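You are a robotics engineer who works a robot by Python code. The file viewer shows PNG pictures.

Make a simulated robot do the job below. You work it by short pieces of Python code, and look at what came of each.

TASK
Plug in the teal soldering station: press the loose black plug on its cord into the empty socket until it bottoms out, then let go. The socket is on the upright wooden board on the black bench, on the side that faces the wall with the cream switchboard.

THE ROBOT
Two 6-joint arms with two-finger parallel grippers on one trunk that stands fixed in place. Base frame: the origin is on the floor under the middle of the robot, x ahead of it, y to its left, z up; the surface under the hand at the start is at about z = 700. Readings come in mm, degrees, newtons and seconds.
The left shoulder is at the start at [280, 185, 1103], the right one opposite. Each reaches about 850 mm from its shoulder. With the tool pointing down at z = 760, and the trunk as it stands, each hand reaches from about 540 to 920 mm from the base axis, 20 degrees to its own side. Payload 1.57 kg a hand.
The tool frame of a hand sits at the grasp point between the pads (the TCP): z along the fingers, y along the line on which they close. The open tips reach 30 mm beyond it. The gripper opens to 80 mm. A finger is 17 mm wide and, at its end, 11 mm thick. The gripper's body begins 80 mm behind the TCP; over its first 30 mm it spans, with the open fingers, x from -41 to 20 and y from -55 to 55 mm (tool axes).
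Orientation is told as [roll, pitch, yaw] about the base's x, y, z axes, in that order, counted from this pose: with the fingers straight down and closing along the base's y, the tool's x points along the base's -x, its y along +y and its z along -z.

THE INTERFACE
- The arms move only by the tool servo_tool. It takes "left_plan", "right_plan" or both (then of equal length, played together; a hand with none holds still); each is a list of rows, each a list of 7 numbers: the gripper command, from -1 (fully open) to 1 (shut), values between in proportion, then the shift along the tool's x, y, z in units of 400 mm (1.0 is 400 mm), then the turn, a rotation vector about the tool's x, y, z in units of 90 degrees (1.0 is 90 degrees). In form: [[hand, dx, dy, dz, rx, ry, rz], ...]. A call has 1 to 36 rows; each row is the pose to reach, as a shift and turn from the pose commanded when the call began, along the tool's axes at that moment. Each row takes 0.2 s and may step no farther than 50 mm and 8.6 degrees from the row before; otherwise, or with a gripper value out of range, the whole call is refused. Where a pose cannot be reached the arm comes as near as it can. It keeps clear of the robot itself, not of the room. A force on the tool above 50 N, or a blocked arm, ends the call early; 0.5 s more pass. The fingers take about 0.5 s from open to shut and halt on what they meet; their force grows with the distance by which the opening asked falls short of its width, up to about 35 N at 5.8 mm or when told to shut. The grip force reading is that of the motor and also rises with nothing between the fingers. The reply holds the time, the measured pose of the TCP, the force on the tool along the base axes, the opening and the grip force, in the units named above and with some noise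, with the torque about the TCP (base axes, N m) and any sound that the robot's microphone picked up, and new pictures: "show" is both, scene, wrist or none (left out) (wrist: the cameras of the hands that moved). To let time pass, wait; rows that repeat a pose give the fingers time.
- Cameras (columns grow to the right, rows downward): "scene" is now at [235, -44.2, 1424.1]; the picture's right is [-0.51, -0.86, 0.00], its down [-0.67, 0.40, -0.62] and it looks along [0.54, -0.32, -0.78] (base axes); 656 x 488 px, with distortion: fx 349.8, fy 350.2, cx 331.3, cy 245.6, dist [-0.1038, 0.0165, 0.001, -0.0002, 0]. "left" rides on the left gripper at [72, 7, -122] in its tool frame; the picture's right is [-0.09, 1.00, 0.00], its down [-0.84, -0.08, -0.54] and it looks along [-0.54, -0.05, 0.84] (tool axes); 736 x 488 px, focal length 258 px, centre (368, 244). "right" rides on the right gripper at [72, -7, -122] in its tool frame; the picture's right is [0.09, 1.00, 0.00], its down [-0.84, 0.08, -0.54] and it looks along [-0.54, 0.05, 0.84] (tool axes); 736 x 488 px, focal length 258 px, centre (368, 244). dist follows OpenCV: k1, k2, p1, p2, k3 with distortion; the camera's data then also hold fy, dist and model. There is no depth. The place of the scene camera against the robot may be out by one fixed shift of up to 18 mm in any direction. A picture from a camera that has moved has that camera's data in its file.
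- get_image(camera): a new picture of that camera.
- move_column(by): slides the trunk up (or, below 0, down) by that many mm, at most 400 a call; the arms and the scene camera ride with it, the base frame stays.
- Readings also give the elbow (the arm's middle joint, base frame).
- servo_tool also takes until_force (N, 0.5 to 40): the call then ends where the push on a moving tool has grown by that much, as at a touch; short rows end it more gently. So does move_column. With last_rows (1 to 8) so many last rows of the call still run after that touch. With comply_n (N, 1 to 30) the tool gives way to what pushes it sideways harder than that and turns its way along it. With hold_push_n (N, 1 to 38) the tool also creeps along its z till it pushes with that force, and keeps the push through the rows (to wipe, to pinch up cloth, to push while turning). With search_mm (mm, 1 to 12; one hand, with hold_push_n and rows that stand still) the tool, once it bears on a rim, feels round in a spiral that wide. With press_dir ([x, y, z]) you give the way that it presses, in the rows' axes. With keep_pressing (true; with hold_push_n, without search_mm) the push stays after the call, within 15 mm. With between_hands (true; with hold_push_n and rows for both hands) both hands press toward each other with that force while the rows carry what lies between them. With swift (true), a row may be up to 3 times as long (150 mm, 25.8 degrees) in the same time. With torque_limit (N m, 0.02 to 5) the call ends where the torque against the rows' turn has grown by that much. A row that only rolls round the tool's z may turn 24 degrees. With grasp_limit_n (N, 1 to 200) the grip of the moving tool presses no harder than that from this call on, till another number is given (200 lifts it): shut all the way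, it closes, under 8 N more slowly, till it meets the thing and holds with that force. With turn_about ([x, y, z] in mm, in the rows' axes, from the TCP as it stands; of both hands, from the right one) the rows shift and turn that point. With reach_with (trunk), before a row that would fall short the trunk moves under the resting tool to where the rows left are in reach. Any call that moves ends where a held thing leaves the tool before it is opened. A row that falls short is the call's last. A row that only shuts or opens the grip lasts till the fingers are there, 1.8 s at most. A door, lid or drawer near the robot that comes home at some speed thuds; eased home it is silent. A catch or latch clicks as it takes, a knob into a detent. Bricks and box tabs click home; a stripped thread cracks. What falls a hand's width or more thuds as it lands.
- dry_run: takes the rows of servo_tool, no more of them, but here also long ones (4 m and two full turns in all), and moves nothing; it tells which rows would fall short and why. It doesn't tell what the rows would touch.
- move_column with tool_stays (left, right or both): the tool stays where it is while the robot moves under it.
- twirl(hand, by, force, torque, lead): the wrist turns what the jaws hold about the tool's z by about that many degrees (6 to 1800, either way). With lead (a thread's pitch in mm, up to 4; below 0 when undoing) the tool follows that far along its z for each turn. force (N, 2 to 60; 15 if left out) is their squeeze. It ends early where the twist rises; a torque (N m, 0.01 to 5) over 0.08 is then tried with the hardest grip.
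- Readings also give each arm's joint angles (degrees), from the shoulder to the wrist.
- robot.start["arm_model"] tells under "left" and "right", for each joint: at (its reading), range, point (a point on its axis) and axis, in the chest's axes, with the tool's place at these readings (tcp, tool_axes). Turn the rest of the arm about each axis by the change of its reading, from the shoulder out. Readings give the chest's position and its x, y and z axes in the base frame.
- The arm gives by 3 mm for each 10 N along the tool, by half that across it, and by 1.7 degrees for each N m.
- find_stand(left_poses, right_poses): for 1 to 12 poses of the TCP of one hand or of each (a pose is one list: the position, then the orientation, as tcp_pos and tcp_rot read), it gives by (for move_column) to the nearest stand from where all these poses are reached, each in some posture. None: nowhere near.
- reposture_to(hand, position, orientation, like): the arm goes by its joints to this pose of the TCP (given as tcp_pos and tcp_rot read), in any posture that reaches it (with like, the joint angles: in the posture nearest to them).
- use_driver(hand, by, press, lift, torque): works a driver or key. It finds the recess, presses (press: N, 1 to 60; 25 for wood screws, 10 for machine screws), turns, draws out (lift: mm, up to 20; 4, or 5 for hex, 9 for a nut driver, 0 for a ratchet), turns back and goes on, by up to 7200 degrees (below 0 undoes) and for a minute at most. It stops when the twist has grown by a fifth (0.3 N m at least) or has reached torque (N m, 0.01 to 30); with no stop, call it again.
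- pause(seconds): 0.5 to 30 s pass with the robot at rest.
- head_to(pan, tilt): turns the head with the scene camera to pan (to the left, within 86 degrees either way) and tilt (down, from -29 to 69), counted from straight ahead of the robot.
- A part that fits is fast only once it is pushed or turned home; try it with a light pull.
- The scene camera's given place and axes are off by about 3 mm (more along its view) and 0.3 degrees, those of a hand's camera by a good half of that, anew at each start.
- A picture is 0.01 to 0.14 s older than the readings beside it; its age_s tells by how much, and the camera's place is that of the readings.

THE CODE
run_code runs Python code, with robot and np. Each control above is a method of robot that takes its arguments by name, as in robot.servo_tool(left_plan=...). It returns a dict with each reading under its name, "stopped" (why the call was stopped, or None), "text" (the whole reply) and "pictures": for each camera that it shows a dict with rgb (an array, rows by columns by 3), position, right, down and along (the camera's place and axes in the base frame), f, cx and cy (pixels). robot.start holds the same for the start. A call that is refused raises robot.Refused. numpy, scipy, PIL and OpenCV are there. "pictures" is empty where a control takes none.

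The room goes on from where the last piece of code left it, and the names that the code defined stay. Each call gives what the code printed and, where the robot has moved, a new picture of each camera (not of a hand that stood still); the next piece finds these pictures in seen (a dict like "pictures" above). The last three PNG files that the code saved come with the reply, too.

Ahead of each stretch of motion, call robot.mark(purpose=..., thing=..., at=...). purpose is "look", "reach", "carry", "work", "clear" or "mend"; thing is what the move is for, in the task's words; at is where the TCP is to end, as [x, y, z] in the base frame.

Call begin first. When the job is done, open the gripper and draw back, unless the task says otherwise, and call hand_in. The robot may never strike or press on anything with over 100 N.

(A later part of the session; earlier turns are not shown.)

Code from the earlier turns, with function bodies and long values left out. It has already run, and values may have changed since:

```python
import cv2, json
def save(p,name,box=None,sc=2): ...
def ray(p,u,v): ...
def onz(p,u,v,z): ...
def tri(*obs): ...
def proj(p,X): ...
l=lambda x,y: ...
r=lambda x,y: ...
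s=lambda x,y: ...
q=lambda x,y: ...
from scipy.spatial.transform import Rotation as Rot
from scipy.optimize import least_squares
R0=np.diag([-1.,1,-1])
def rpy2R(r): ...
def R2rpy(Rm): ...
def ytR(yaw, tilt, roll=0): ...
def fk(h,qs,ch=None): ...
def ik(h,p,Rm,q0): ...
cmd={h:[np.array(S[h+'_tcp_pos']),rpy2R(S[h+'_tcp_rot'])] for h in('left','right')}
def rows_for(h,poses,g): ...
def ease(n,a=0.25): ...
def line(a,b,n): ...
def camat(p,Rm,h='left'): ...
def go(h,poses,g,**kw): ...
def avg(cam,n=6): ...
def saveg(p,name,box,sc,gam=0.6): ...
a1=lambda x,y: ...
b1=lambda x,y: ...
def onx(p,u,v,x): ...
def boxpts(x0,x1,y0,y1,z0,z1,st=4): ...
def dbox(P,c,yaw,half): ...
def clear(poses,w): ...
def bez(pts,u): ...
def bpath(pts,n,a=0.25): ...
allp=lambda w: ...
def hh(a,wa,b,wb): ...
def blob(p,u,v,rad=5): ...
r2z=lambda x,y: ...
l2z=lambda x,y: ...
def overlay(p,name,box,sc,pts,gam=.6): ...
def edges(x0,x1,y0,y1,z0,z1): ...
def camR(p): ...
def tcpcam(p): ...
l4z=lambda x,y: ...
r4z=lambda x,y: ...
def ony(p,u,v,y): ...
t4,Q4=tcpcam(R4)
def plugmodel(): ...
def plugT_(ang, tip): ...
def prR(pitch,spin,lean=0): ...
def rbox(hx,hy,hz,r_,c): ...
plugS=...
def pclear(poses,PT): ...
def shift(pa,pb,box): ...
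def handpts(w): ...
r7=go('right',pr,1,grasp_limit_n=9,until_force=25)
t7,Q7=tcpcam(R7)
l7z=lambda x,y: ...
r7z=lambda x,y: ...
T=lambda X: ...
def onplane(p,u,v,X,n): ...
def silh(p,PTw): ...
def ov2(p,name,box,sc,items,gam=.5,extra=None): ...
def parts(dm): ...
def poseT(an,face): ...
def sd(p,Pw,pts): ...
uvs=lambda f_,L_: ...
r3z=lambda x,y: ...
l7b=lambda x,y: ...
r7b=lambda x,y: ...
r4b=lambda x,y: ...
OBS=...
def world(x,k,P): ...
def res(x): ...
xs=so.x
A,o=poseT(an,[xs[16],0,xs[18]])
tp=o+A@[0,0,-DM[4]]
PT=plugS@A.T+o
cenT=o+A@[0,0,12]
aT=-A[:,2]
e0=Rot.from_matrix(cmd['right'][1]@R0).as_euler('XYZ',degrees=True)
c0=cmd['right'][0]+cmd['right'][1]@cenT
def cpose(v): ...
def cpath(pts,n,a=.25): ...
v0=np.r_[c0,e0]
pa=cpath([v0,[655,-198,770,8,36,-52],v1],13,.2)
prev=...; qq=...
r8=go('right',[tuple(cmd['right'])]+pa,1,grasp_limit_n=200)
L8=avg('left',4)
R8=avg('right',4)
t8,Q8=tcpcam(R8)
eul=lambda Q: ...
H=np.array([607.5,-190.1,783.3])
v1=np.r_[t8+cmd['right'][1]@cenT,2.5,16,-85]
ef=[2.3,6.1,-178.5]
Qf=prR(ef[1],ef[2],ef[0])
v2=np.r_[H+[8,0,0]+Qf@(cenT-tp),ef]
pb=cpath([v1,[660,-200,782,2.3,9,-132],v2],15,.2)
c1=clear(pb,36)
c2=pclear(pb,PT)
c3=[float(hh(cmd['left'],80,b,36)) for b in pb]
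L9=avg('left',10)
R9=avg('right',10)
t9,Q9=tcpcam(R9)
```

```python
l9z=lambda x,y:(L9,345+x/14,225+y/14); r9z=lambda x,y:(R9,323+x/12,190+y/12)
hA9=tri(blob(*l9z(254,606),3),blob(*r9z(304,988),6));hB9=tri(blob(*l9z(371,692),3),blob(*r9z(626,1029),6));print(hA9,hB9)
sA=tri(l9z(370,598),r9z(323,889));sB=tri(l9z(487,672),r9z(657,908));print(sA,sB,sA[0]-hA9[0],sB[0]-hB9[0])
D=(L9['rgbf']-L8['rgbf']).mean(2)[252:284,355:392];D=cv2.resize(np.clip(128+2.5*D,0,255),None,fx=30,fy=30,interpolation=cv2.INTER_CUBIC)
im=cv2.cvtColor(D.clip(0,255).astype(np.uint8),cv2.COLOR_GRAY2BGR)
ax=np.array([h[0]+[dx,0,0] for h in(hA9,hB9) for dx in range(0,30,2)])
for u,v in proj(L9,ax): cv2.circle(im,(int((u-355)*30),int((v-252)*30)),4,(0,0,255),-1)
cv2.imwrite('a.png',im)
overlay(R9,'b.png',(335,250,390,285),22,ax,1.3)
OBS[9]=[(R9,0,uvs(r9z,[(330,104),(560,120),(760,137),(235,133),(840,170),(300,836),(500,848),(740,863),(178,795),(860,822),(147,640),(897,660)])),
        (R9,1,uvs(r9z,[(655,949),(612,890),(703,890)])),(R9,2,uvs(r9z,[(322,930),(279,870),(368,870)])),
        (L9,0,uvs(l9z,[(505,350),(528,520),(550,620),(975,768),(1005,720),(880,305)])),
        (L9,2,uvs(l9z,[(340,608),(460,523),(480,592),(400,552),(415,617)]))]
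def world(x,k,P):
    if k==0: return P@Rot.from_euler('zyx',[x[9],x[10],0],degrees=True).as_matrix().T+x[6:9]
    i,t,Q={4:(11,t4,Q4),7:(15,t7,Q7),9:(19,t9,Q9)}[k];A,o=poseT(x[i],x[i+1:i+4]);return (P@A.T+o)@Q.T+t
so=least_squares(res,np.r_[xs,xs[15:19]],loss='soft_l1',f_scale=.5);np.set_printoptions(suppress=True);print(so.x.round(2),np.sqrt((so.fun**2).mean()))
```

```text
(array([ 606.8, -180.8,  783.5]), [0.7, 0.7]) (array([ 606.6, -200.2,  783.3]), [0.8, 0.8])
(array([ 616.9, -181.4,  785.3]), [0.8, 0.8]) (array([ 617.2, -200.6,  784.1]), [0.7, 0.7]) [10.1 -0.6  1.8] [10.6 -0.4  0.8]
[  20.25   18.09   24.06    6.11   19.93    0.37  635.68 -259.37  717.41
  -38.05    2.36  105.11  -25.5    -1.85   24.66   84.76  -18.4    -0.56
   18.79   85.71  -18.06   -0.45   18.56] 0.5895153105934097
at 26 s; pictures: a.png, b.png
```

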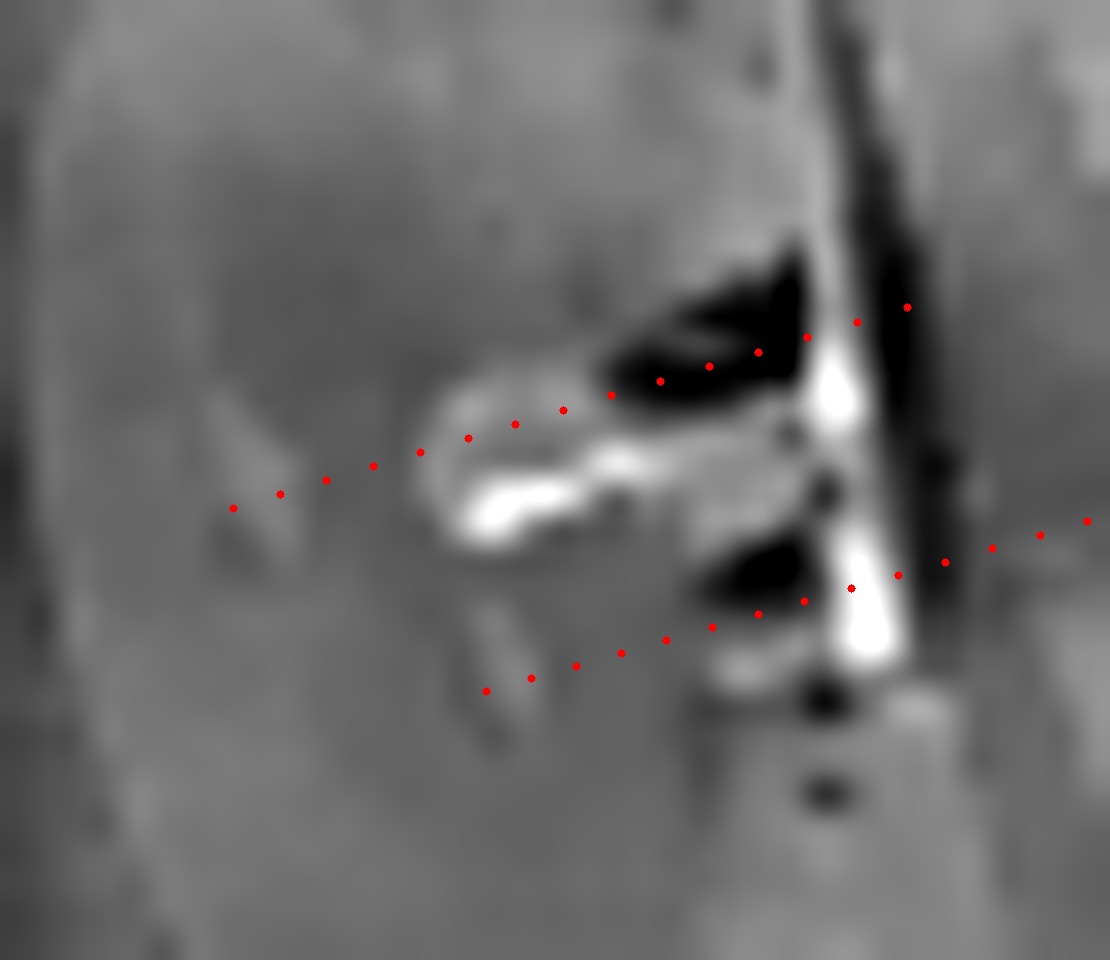

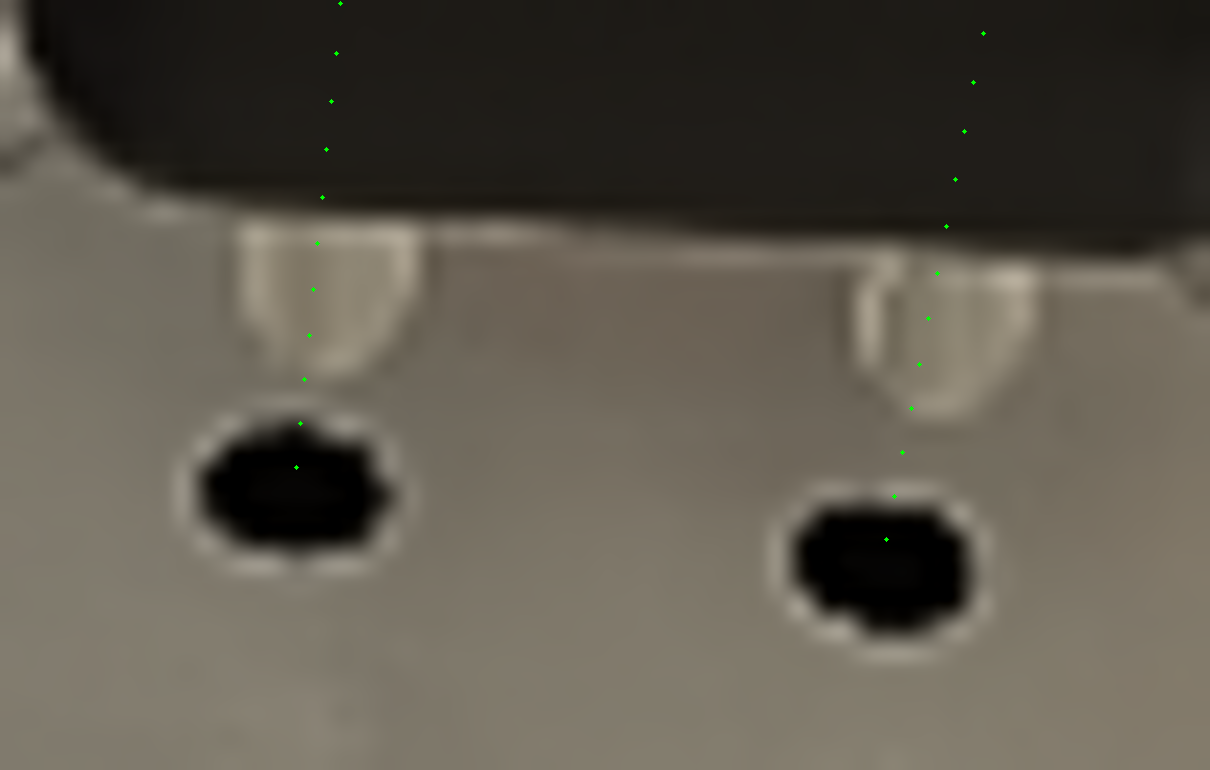

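```python
A,o=poseT(85.3,[-18.2,0,18.6]);tp=o+A@[0,0,-19.5];PT=plugS@A.T+o
tipc=cmd['right'][0]+cmd['right'][1]@tp
Qi=prR(4.8,-178.6,2.15)
pi_=[(tipc+[-dx,0.5,-1.3]-Qi@tp,Qi) for dx in(3.5,6.5,8.5,10.5,12.5,14)]
print([ik('right',*b,[2,50,0,110,4,25,170])[0][6] for b in pi_],clear([(tipc+[-27.5,0.5,-1.3]-Qi@tp,Qi)],36))
robot.mark(purpose='work',thing='black plug into the empty socket',at=(tipc+[-27.5,0.5,-1.3]-Qi@tp).round().tolist())
r10=go('right',pi_,1,until_force=9)
L10=avg('left',8);R10=avg('right',8);t10,Q10=tcpcam(R10);print(t10,pi_[-1][0],eul(Q10),'tip moved',(t10+Q10@tp)-(t9+Q9@tp))
saveg(L10,'a.png',(335,225,425,305),14,.7);saveg(R10,'b.png',(323,190,413,290),12,0.8)
```

```text
[np.float64(171.6), np.float64(171.5), np.float64(171.4), np.float64(171.3), np.float64(171.2), np.float64(171.1)] {('fing', 'board'): (18.7, 0), ('fing', 'plate'): (9.2, 0), ('body', 'board'): (21.0, 0)}
time_s: 27.0
left_tcp_pos: [681.8, -62.7, 834.1]
left_tcp_rot: [-0.2, -25.1, -115.2]
left_contact_force: [-0.3, 0.2, -0.4]
left_wrist_torque: [-0.01, 0.0, 0.0]
left_width: 80.1
left_grasp_force: 0.1
left_joint angles: [-20.0, 54.1, 0.0, 93.9, 39.2, 41.7, -127.1]
left_elbow: [550.4, 85.6, 1268.2]
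right_tcp_pos: [644.1, -189.1, 799.3]
right_tcp_rot: [-1.8, -4.5, -178.2]
right_contact_force: [5.0, 0.1, 0.1]
right_wrist_torque: [-0.02, -0.08, 0.09]
right_width: 35.4
right_grasp_force: 33.2
right_joint angles: [1.7, 48.3, 0.0, 116.1, 4.8, 20.2, 172.0]
right_elbow: [546.5, -193.1, 1295.1]
right joints allow a turn about the tool's z of: [0.0, -340.0]
trunk travel left (down, up): [-698.0, 292.0]
chest position: [280.4, 0.2, 1103.6]
chest axes: [[1.0, 0.0, -0.0002], [0.0, 1.0, 0.0], [0.0002, 0.0, 1.0]]
head pan, tilt: [-30.5, 51.4]
[ 642.90293115 -188.40984604  799.13947556] [ 641.34889332 -189.31757919  799.39357445] [   1.9     4.6  -178.38] tip moved [-10.49076151   2.19851036  -2.89056571]
at 27 s; pictures: scene, right, a.png, b.png
```

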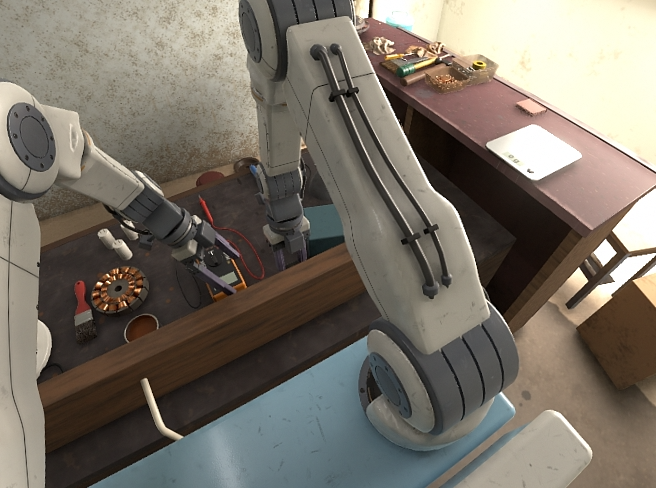

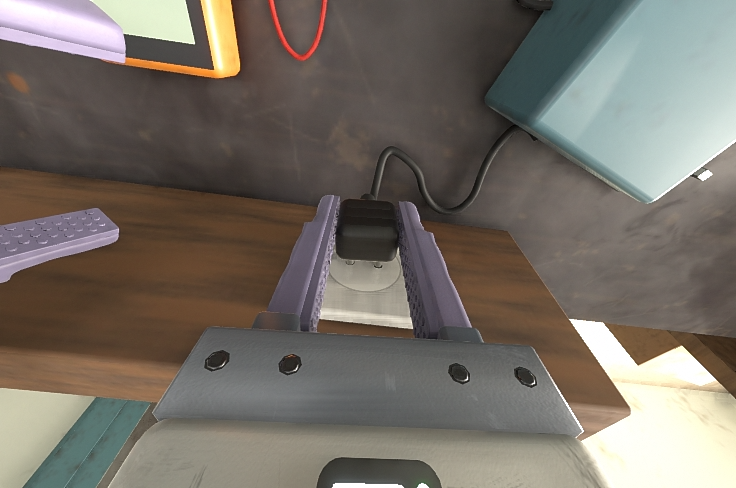

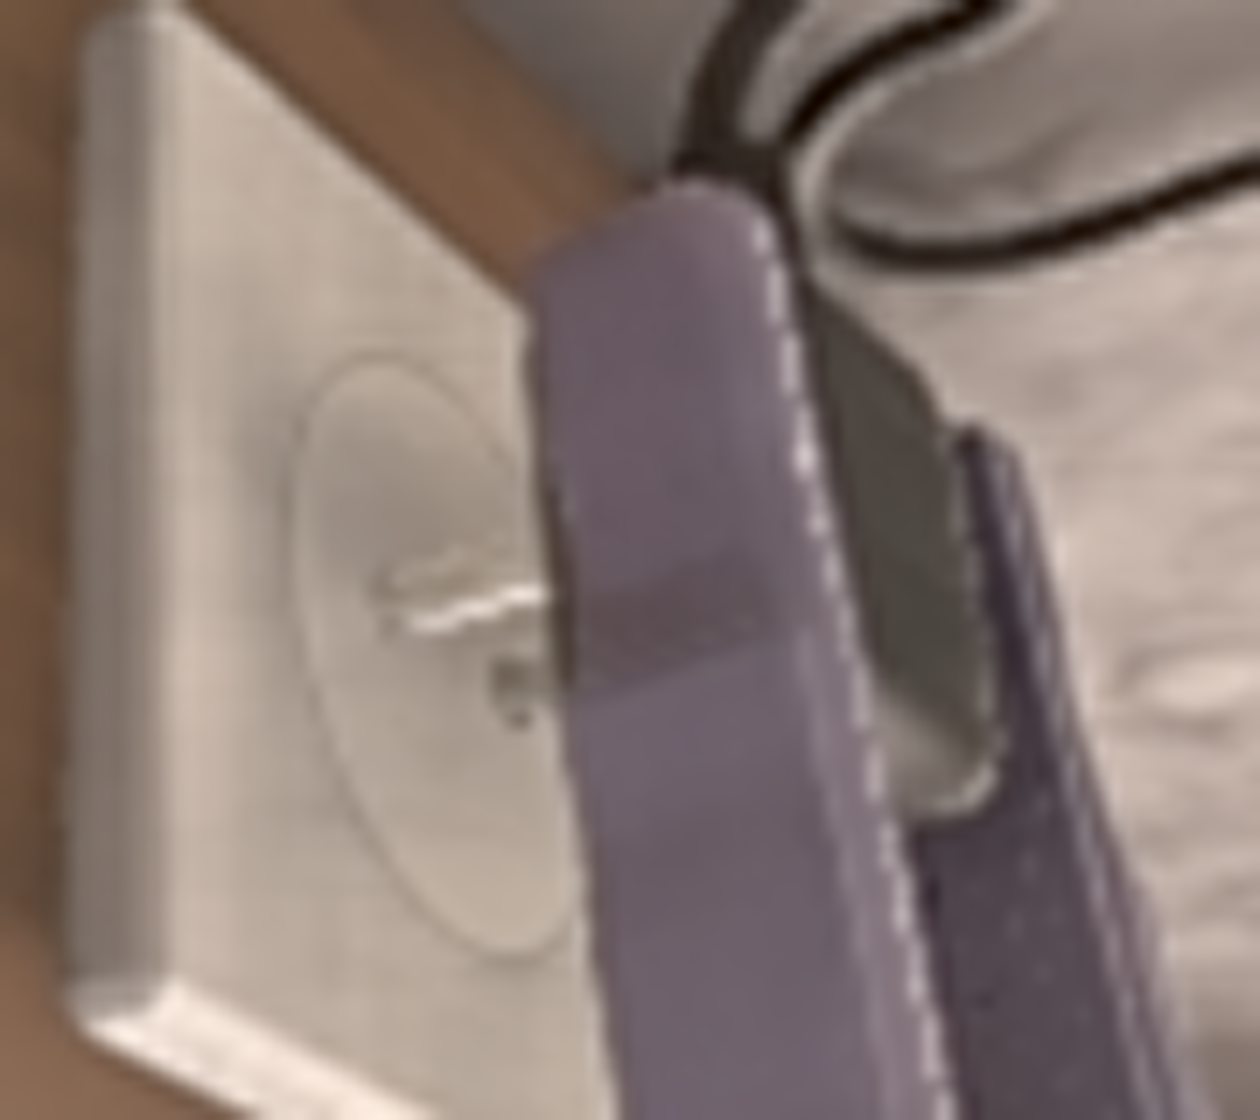

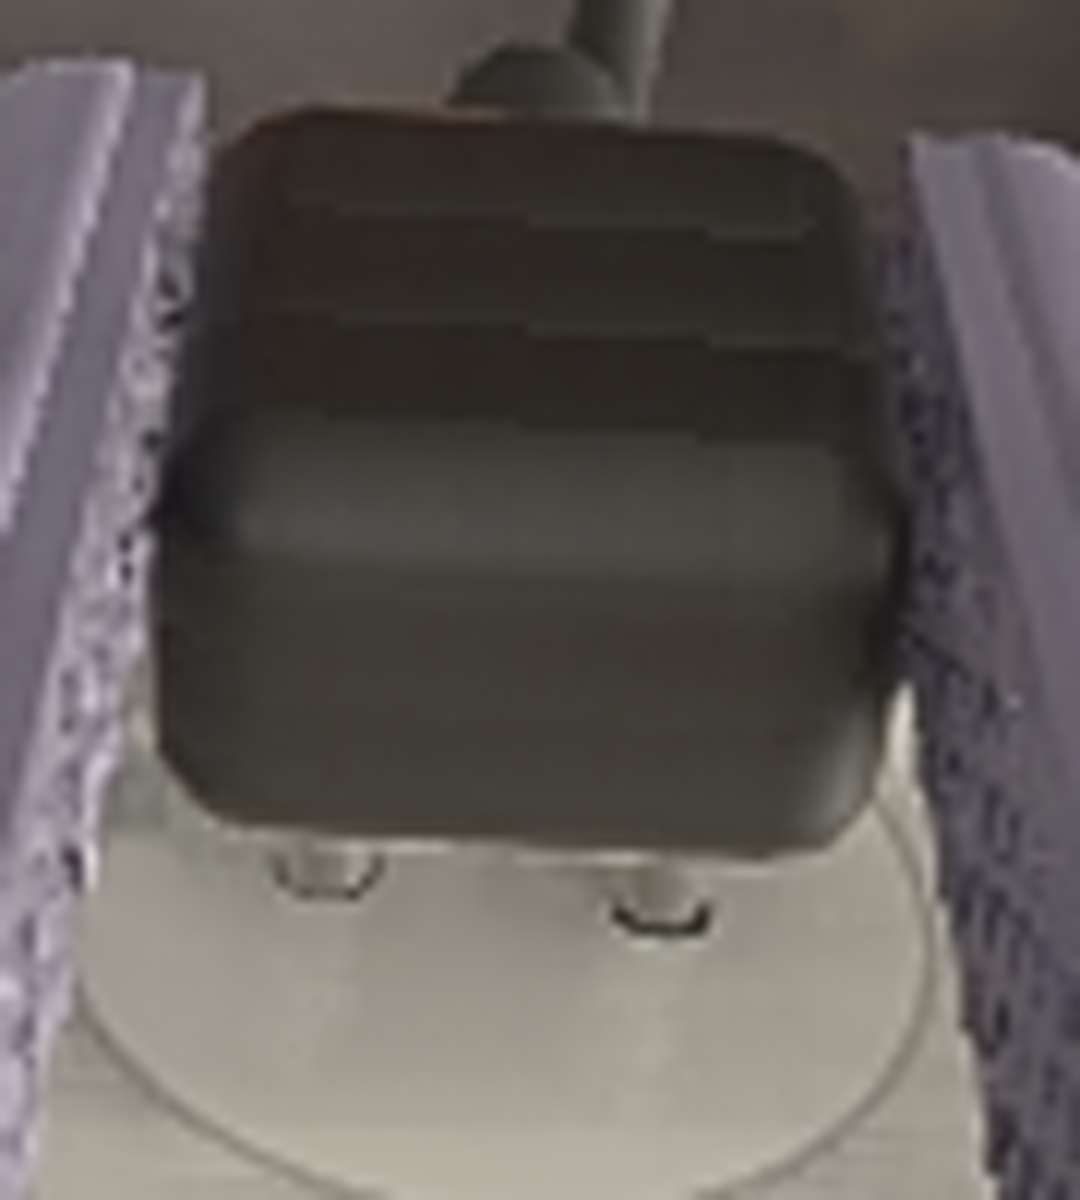

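```python
p0=cmd['right'][0].copy()
pi_=[(p0+[-dx,0,0],Qi) for dx in(2.5,5.5,8.5,11,13,14.5,15.8,17,18,19,20)]
r11=go('right',pi_,1,until_force=25)
L11=avg('left',8);R11=avg('right',8);t11,Q11=tcpcam(R11);print(t11,pi_[-1][0],eul(Q11),'tip moved',(t11+Q11@tp)-(t9+Q9@tp),'face',t11+Q11@o)
saveg(L11,'a.png',(335,225,425,305),14,.7);saveg(R11,'b.png',(323,190,413,290),12,0.8)
```

```text
time_s: 29.5
left_tcp_pos: [682.1, -62.7, 833.9]
left_tcp_rot: [-0.2, -25.1, -115.2]
left_contact_force: [0.0, 0.5, 0.1]
left_wrist_torque: [0.02, 0.01, 0.01]
left_width: 80.1
left_grasp_force: 0.0
left_joint angles: [-20.0, 54.1, 0.0, 93.9, 39.2, 41.7, -127.1]
left_elbow: [550.4, 85.6, 1268.2]
right_tcp_pos: [634.1, -190.0, 800.7]
right_tcp_rot: [-1.2, -3.2, -178.4]
right_contact_force: [22.7, -0.2, 1.9]
right_wrist_torque: [-0.44, -0.17, 0.04]
right_width: 35.4
right_grasp_force: 33.0
right_joint angles: [1.4, 47.0, 0.0, 119.8, 3.5, 16.4, 173.7]
right_elbow: [544.6, -191.6, 1301.4]
right joints allow a turn about the tool's z of: [0.0, -340.0]
trunk travel left (down, up): [-698.0, 292.0]
chest position: [280.3, 0.5, 1102.8]
chest axes: [[1.0, 0.0001, -0.0007], [-0.0001, 1.0, 0.0], [0.0007, 0.0, 1.0]]
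head pan, tilt: [-30.5, 51.4]
[ 631.58221983 -190.24689093  801.54896745] [ 621.34889332 -189.31757919  799.39357445] [   1.04    3.33 -178.43] tip moved [-21.42266969   0.15315431  -1.33528782] face [ 612.34049387 -190.4273325   784.02973736]
at 29 s; pictures: scene, right, a.png, b.png
```

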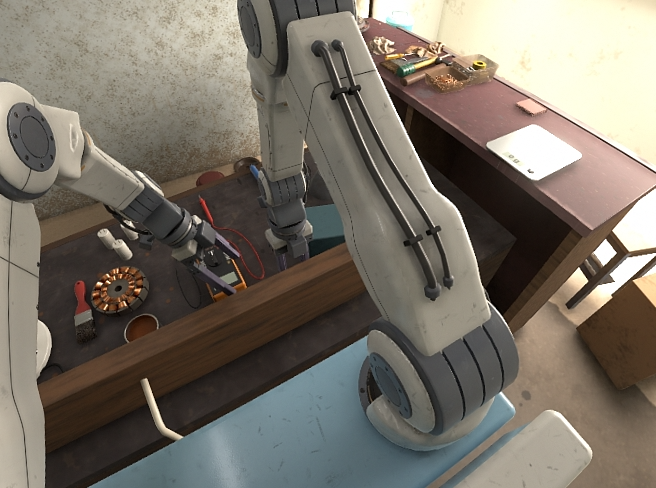

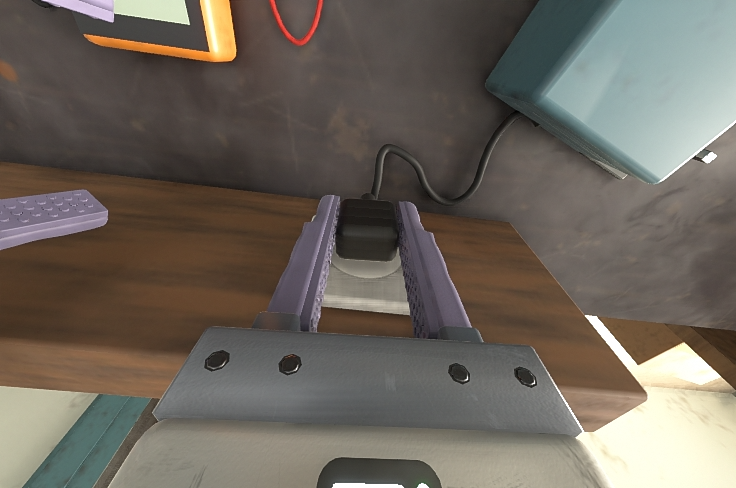

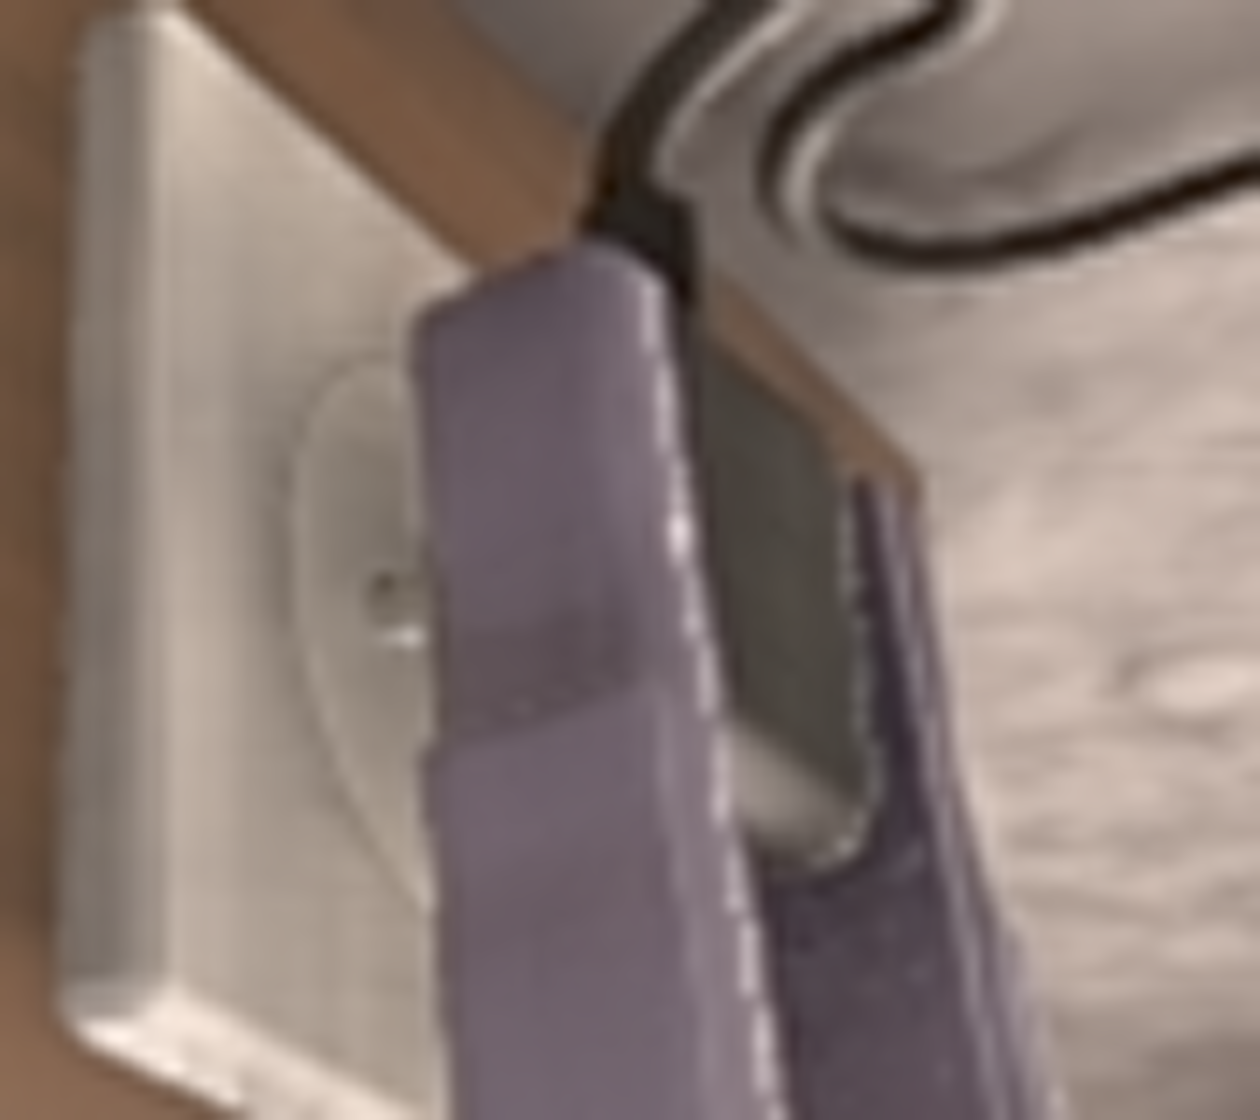

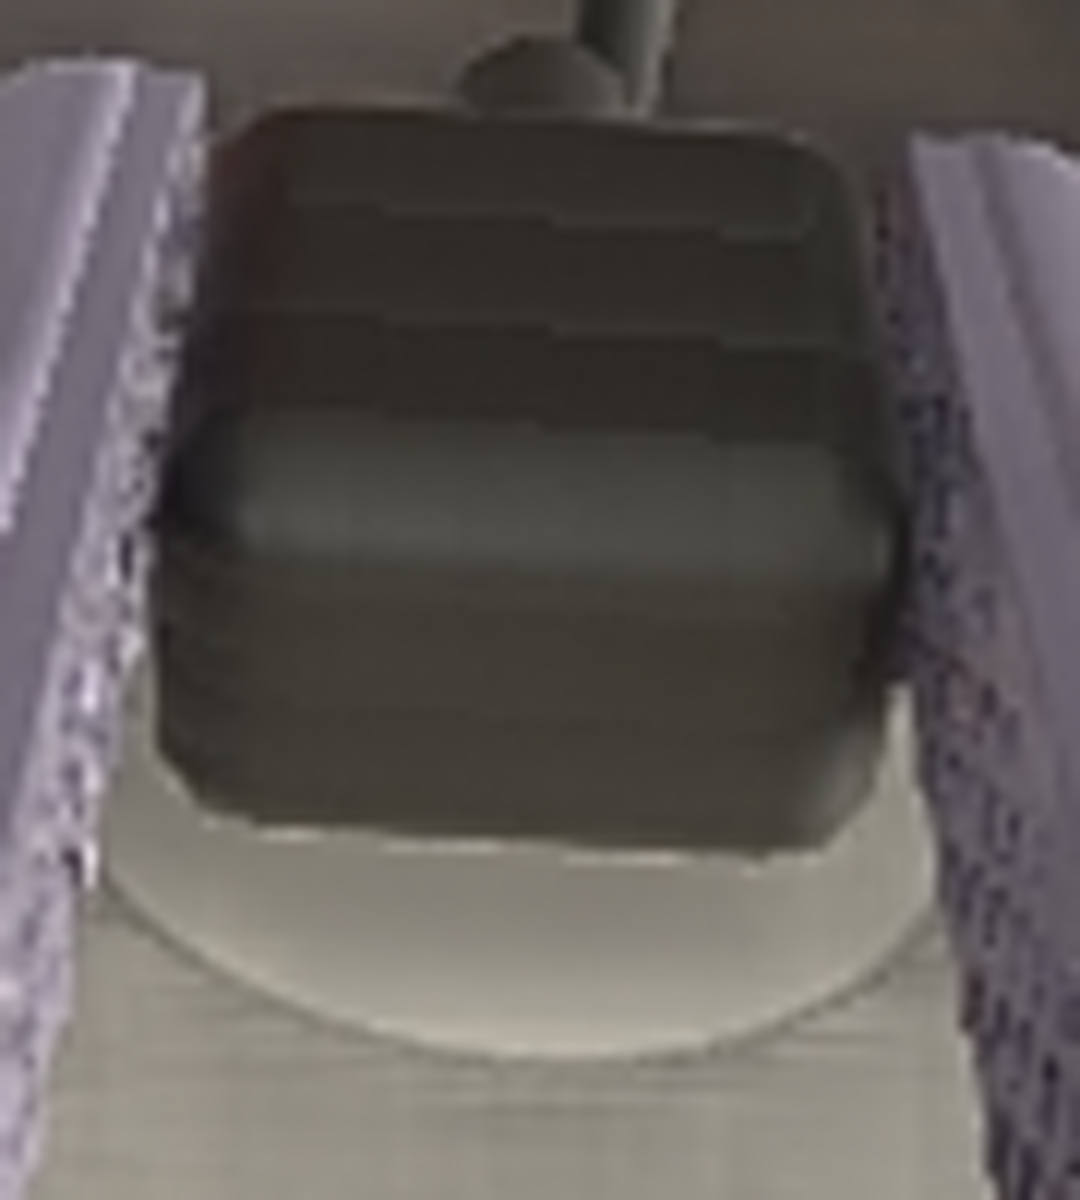

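```python
piv=o+A@[0,0,-10]
c_=cmd['right'][0]+cmd['right'][1]@piv
Qj=prR(5.2,-178.2,1.25)
pj=[(c_+[-dx,0,0.2]-Qj@piv,Qj) for dx in(1.5,3,4.5,6,7.5,9,10.2,11.4)]
print([ik('right',*b,[2,50,0,110,4,25,170])[0][4:].tolist() for b in pj[::2]])
r12=go('right',pj+[pj[-1]],1,until_force=13)
L12=avg('left',8);R12=avg('right',8);t12,Q12=tcpcam(R12);print(t12,pj[-1][0],eul(Q12),'tip moved',(t12+Q12@tp)-(t9+Q9@tp),'face',t12+Q12@o)
saveg(L12,'a.png',(335,225,425,305),14,.7);saveg(R12,'b.png',(323,190,413,290),12,0.8)
```

```text
[[3.8, 17.2, 173.1], [3.9, 16.8, 173.0], [4.0, 16.3, 172.8], [4.1, 15.8, 172.7]]
time_s: 31.4
left_tcp_pos: [681.4, -62.0, 833.1]
left_tcp_rot: [-0.2, -25.1, -115.2]
left_contact_force: [0.1, 0.0, -0.1]
left_wrist_torque: [-0.04, -0.02, 0.0]
left_width: 80.1
left_grasp_force: 0.0
left_joint angles: [-20.0, 54.0, 0.0, 94.0, 39.2, 41.7, -127.2]
left_elbow: [547.8, 86.0, 1267.2]
right_tcp_pos: [626.4, -189.6, 801.3]
right_tcp_rot: [-0.7, -3.2, -177.9]
right_contact_force: [32.9, -1.5, -0.3]
right_wrist_torque: [-0.26, -0.14, -0.15]
right_width: 35.4
right_grasp_force: 33.4
right_joint angles: [1.1, 46.5, 0.0, 121.3, 2.0, 15.3, 175.0]
right_elbow: [541.0, -187.5, 1304.6]
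right joints allow a turn about the tool's z of: [0.0, -340.0]
trunk travel left (down, up): [-698.0, 292.0]
chest position: [280.6, 0.5, 1102.7]
chest axes: [[1.0, 0.0001, -0.0011], [-0.0001, 1.0, 0.0001], [0.0011, -0.0001, 1.0]]
head pan, tilt: [-30.5, 51.4]
heard: snap
[ 625.70305091 -190.558413    800.34750289] [ 610.06134916 -188.84938717  799.3878769 ] [   0.59    3.28 -178.21] tip moved [-27.28460052  -0.44360177  -2.56038569] face [ 606.47607571 -190.94732602  782.81547017]
at 31 s; pictures: scene, right, a.png, b.png
```

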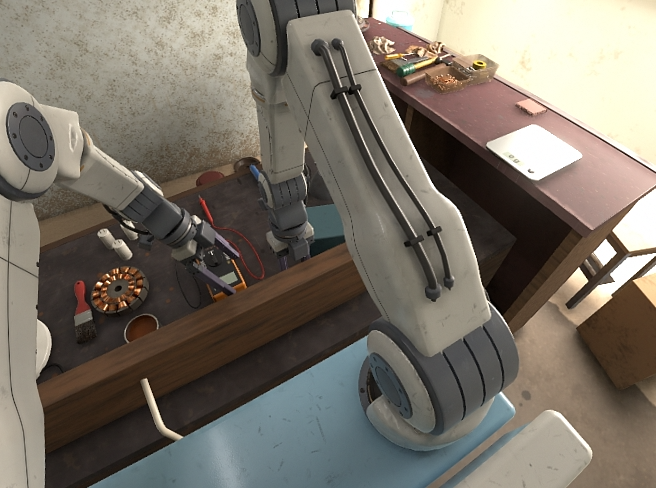

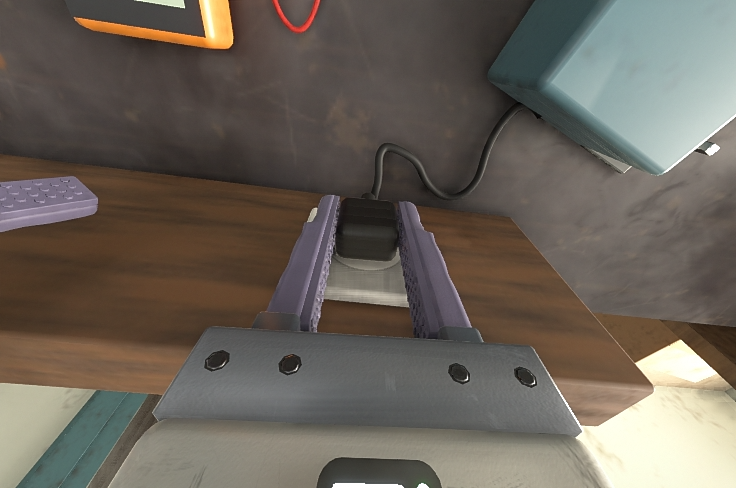

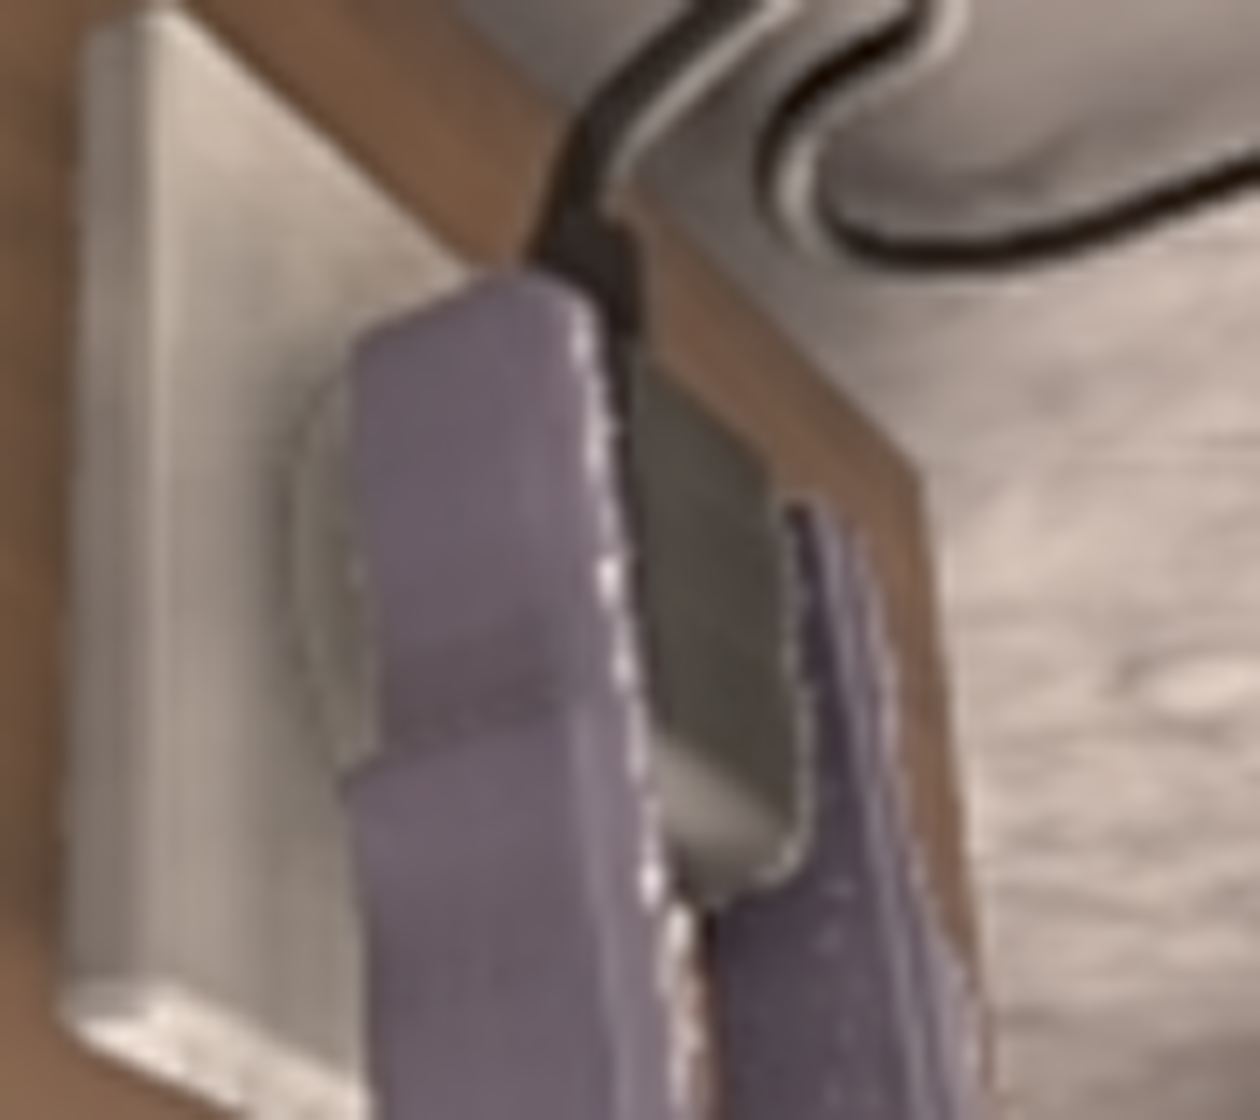

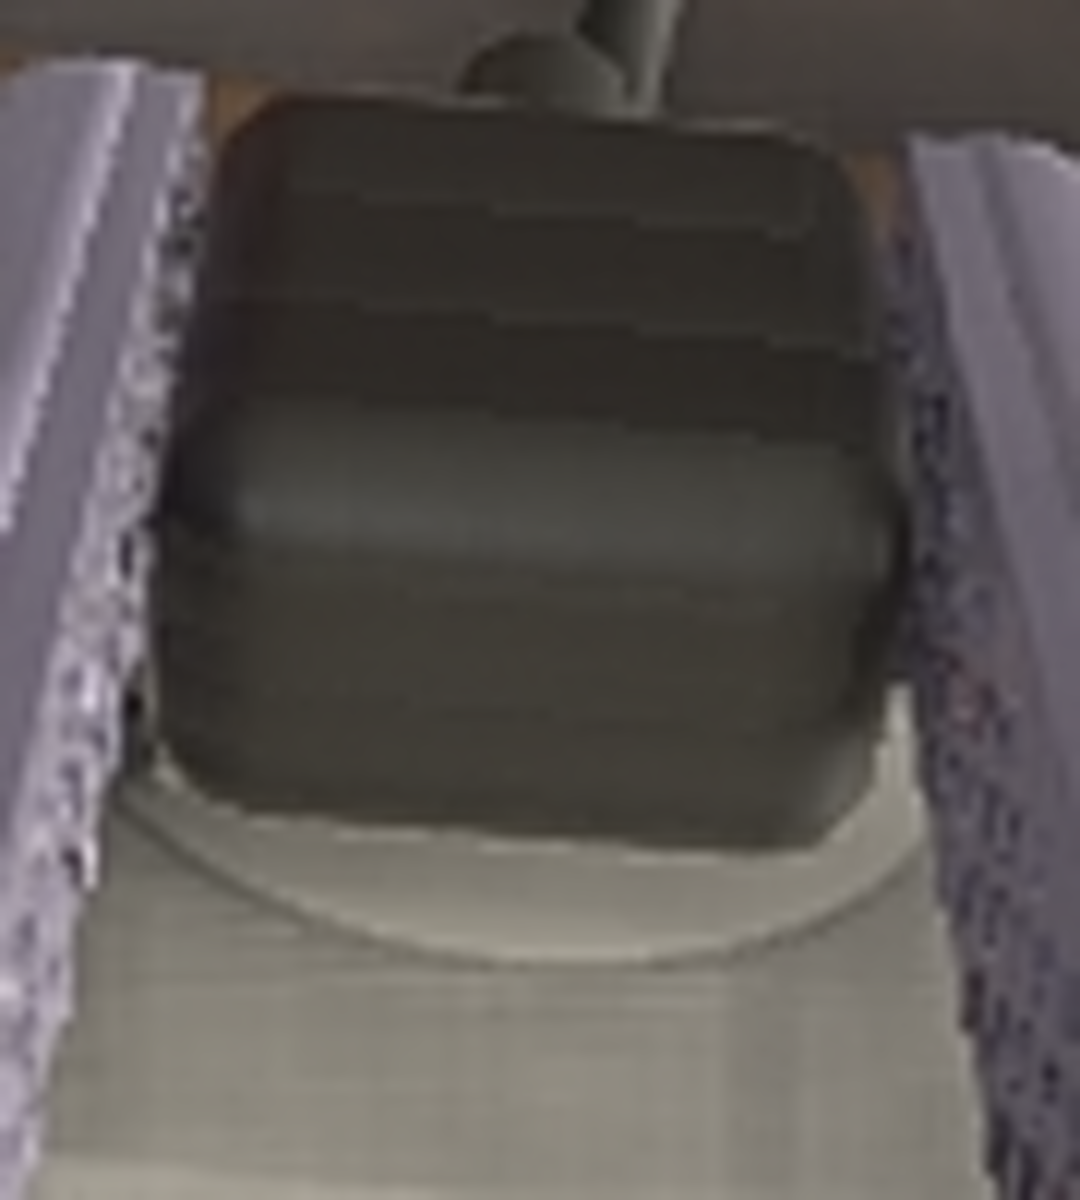

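```python
p0=cmd['right'][0].copy()
c_=p0+Qj@piv
pk=[]
for dx,u in zip((4,9,13,16,17.8,17.8,17.8),(.25,.55,.8,1,1,1,1)):
    Qk=prR(5.2-1.5*u,-178.2-0.3*u,1.25-0.15*u);pk.append((c_+[dx,-0.4*u,0]-Qk@piv,Qk))
robot.mark(purpose='work',thing='black plug in the socket (light pull)',at=[627,-190,800])
r13=go('right',pk,1)
L13=avg('left',8);R13=avg('right',8);t13,Q13=tcpcam(R13);print(t13,pk[-1][0],eul(Q13),'face',t13+Q13@o)
print('plug',shift(L12,L13,(383,276,392,290)),shift(L12,L13,(381,247,391,260)),'plate',shift(L12,L13,(336,290,350,304)))
saveg(L13,'a.png',(335,225,425,305),14,.7);saveg(R13,'b.png',(323,190,413,290),12,0.8)
```

```text
time_s: 33.1
left_tcp_pos: [681.5, -61.6, 835.1]
left_tcp_rot: [-0.2, -25.1, -115.2]
left_contact_force: [0.1, 0.0, 1.0]
left_mean force: [0.02, 0.23, -0.17]
left_wrist_torque: [-0.01, 0.03, 0.01]
left_width: 80.1
left_grasp_force: 0.0
left_joint angles: [-20.0, 54.0, 0.0, 94.0, 39.2, 41.7, -127.2]
left_elbow: [551.9, 84.2, 1267.2]
right_tcp_pos: [626.5, -189.9, 801.1]
right_tcp_rot: [-0.8, -3.7, -178.3]
right_contact_force: [2.6, 0.6, 0.6]
right_mean force: [2.78, 0.91, 1.79]
right_wrist_torque: [-0.19, 0.03, 0.2]
right_width: 35.4
right_grasp_force: 32.9
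right_joint angles: [1.2, 46.9, 0.0, 120.6, 2.5, 16.3, 174.7]
right_elbow: [544.1, -192.3, 1301.5]
right joints allow a turn about the tool's z of: [0.0, -340.0]
trunk travel left (down, up): [-698.0, 292.0]
chest position: [280.3, 0.1, 1104.1]
chest axes: [[1.0, 0.0, -0.0001], [0.0, 1.0, 0.0], [0.0001, 0.0, 1.0]]
head pan, tilt: [-30.5, 51.4]
[ 626.72765413 -191.3849638   803.08858081] [ 627.41591943 -189.36764654  800.15744803] [   0.85    3.7  -178.4 ] face [ 607.37305046 -191.63540015  785.69500158]
plug (array([ 0.75, -0.75]), 0.94) (array([ 0.25, -0.75]), 0.98) plate (array([ 0.75, -0.5 ]), 0.99)
at 33 s; pictures: scene, a.png, b.png
```

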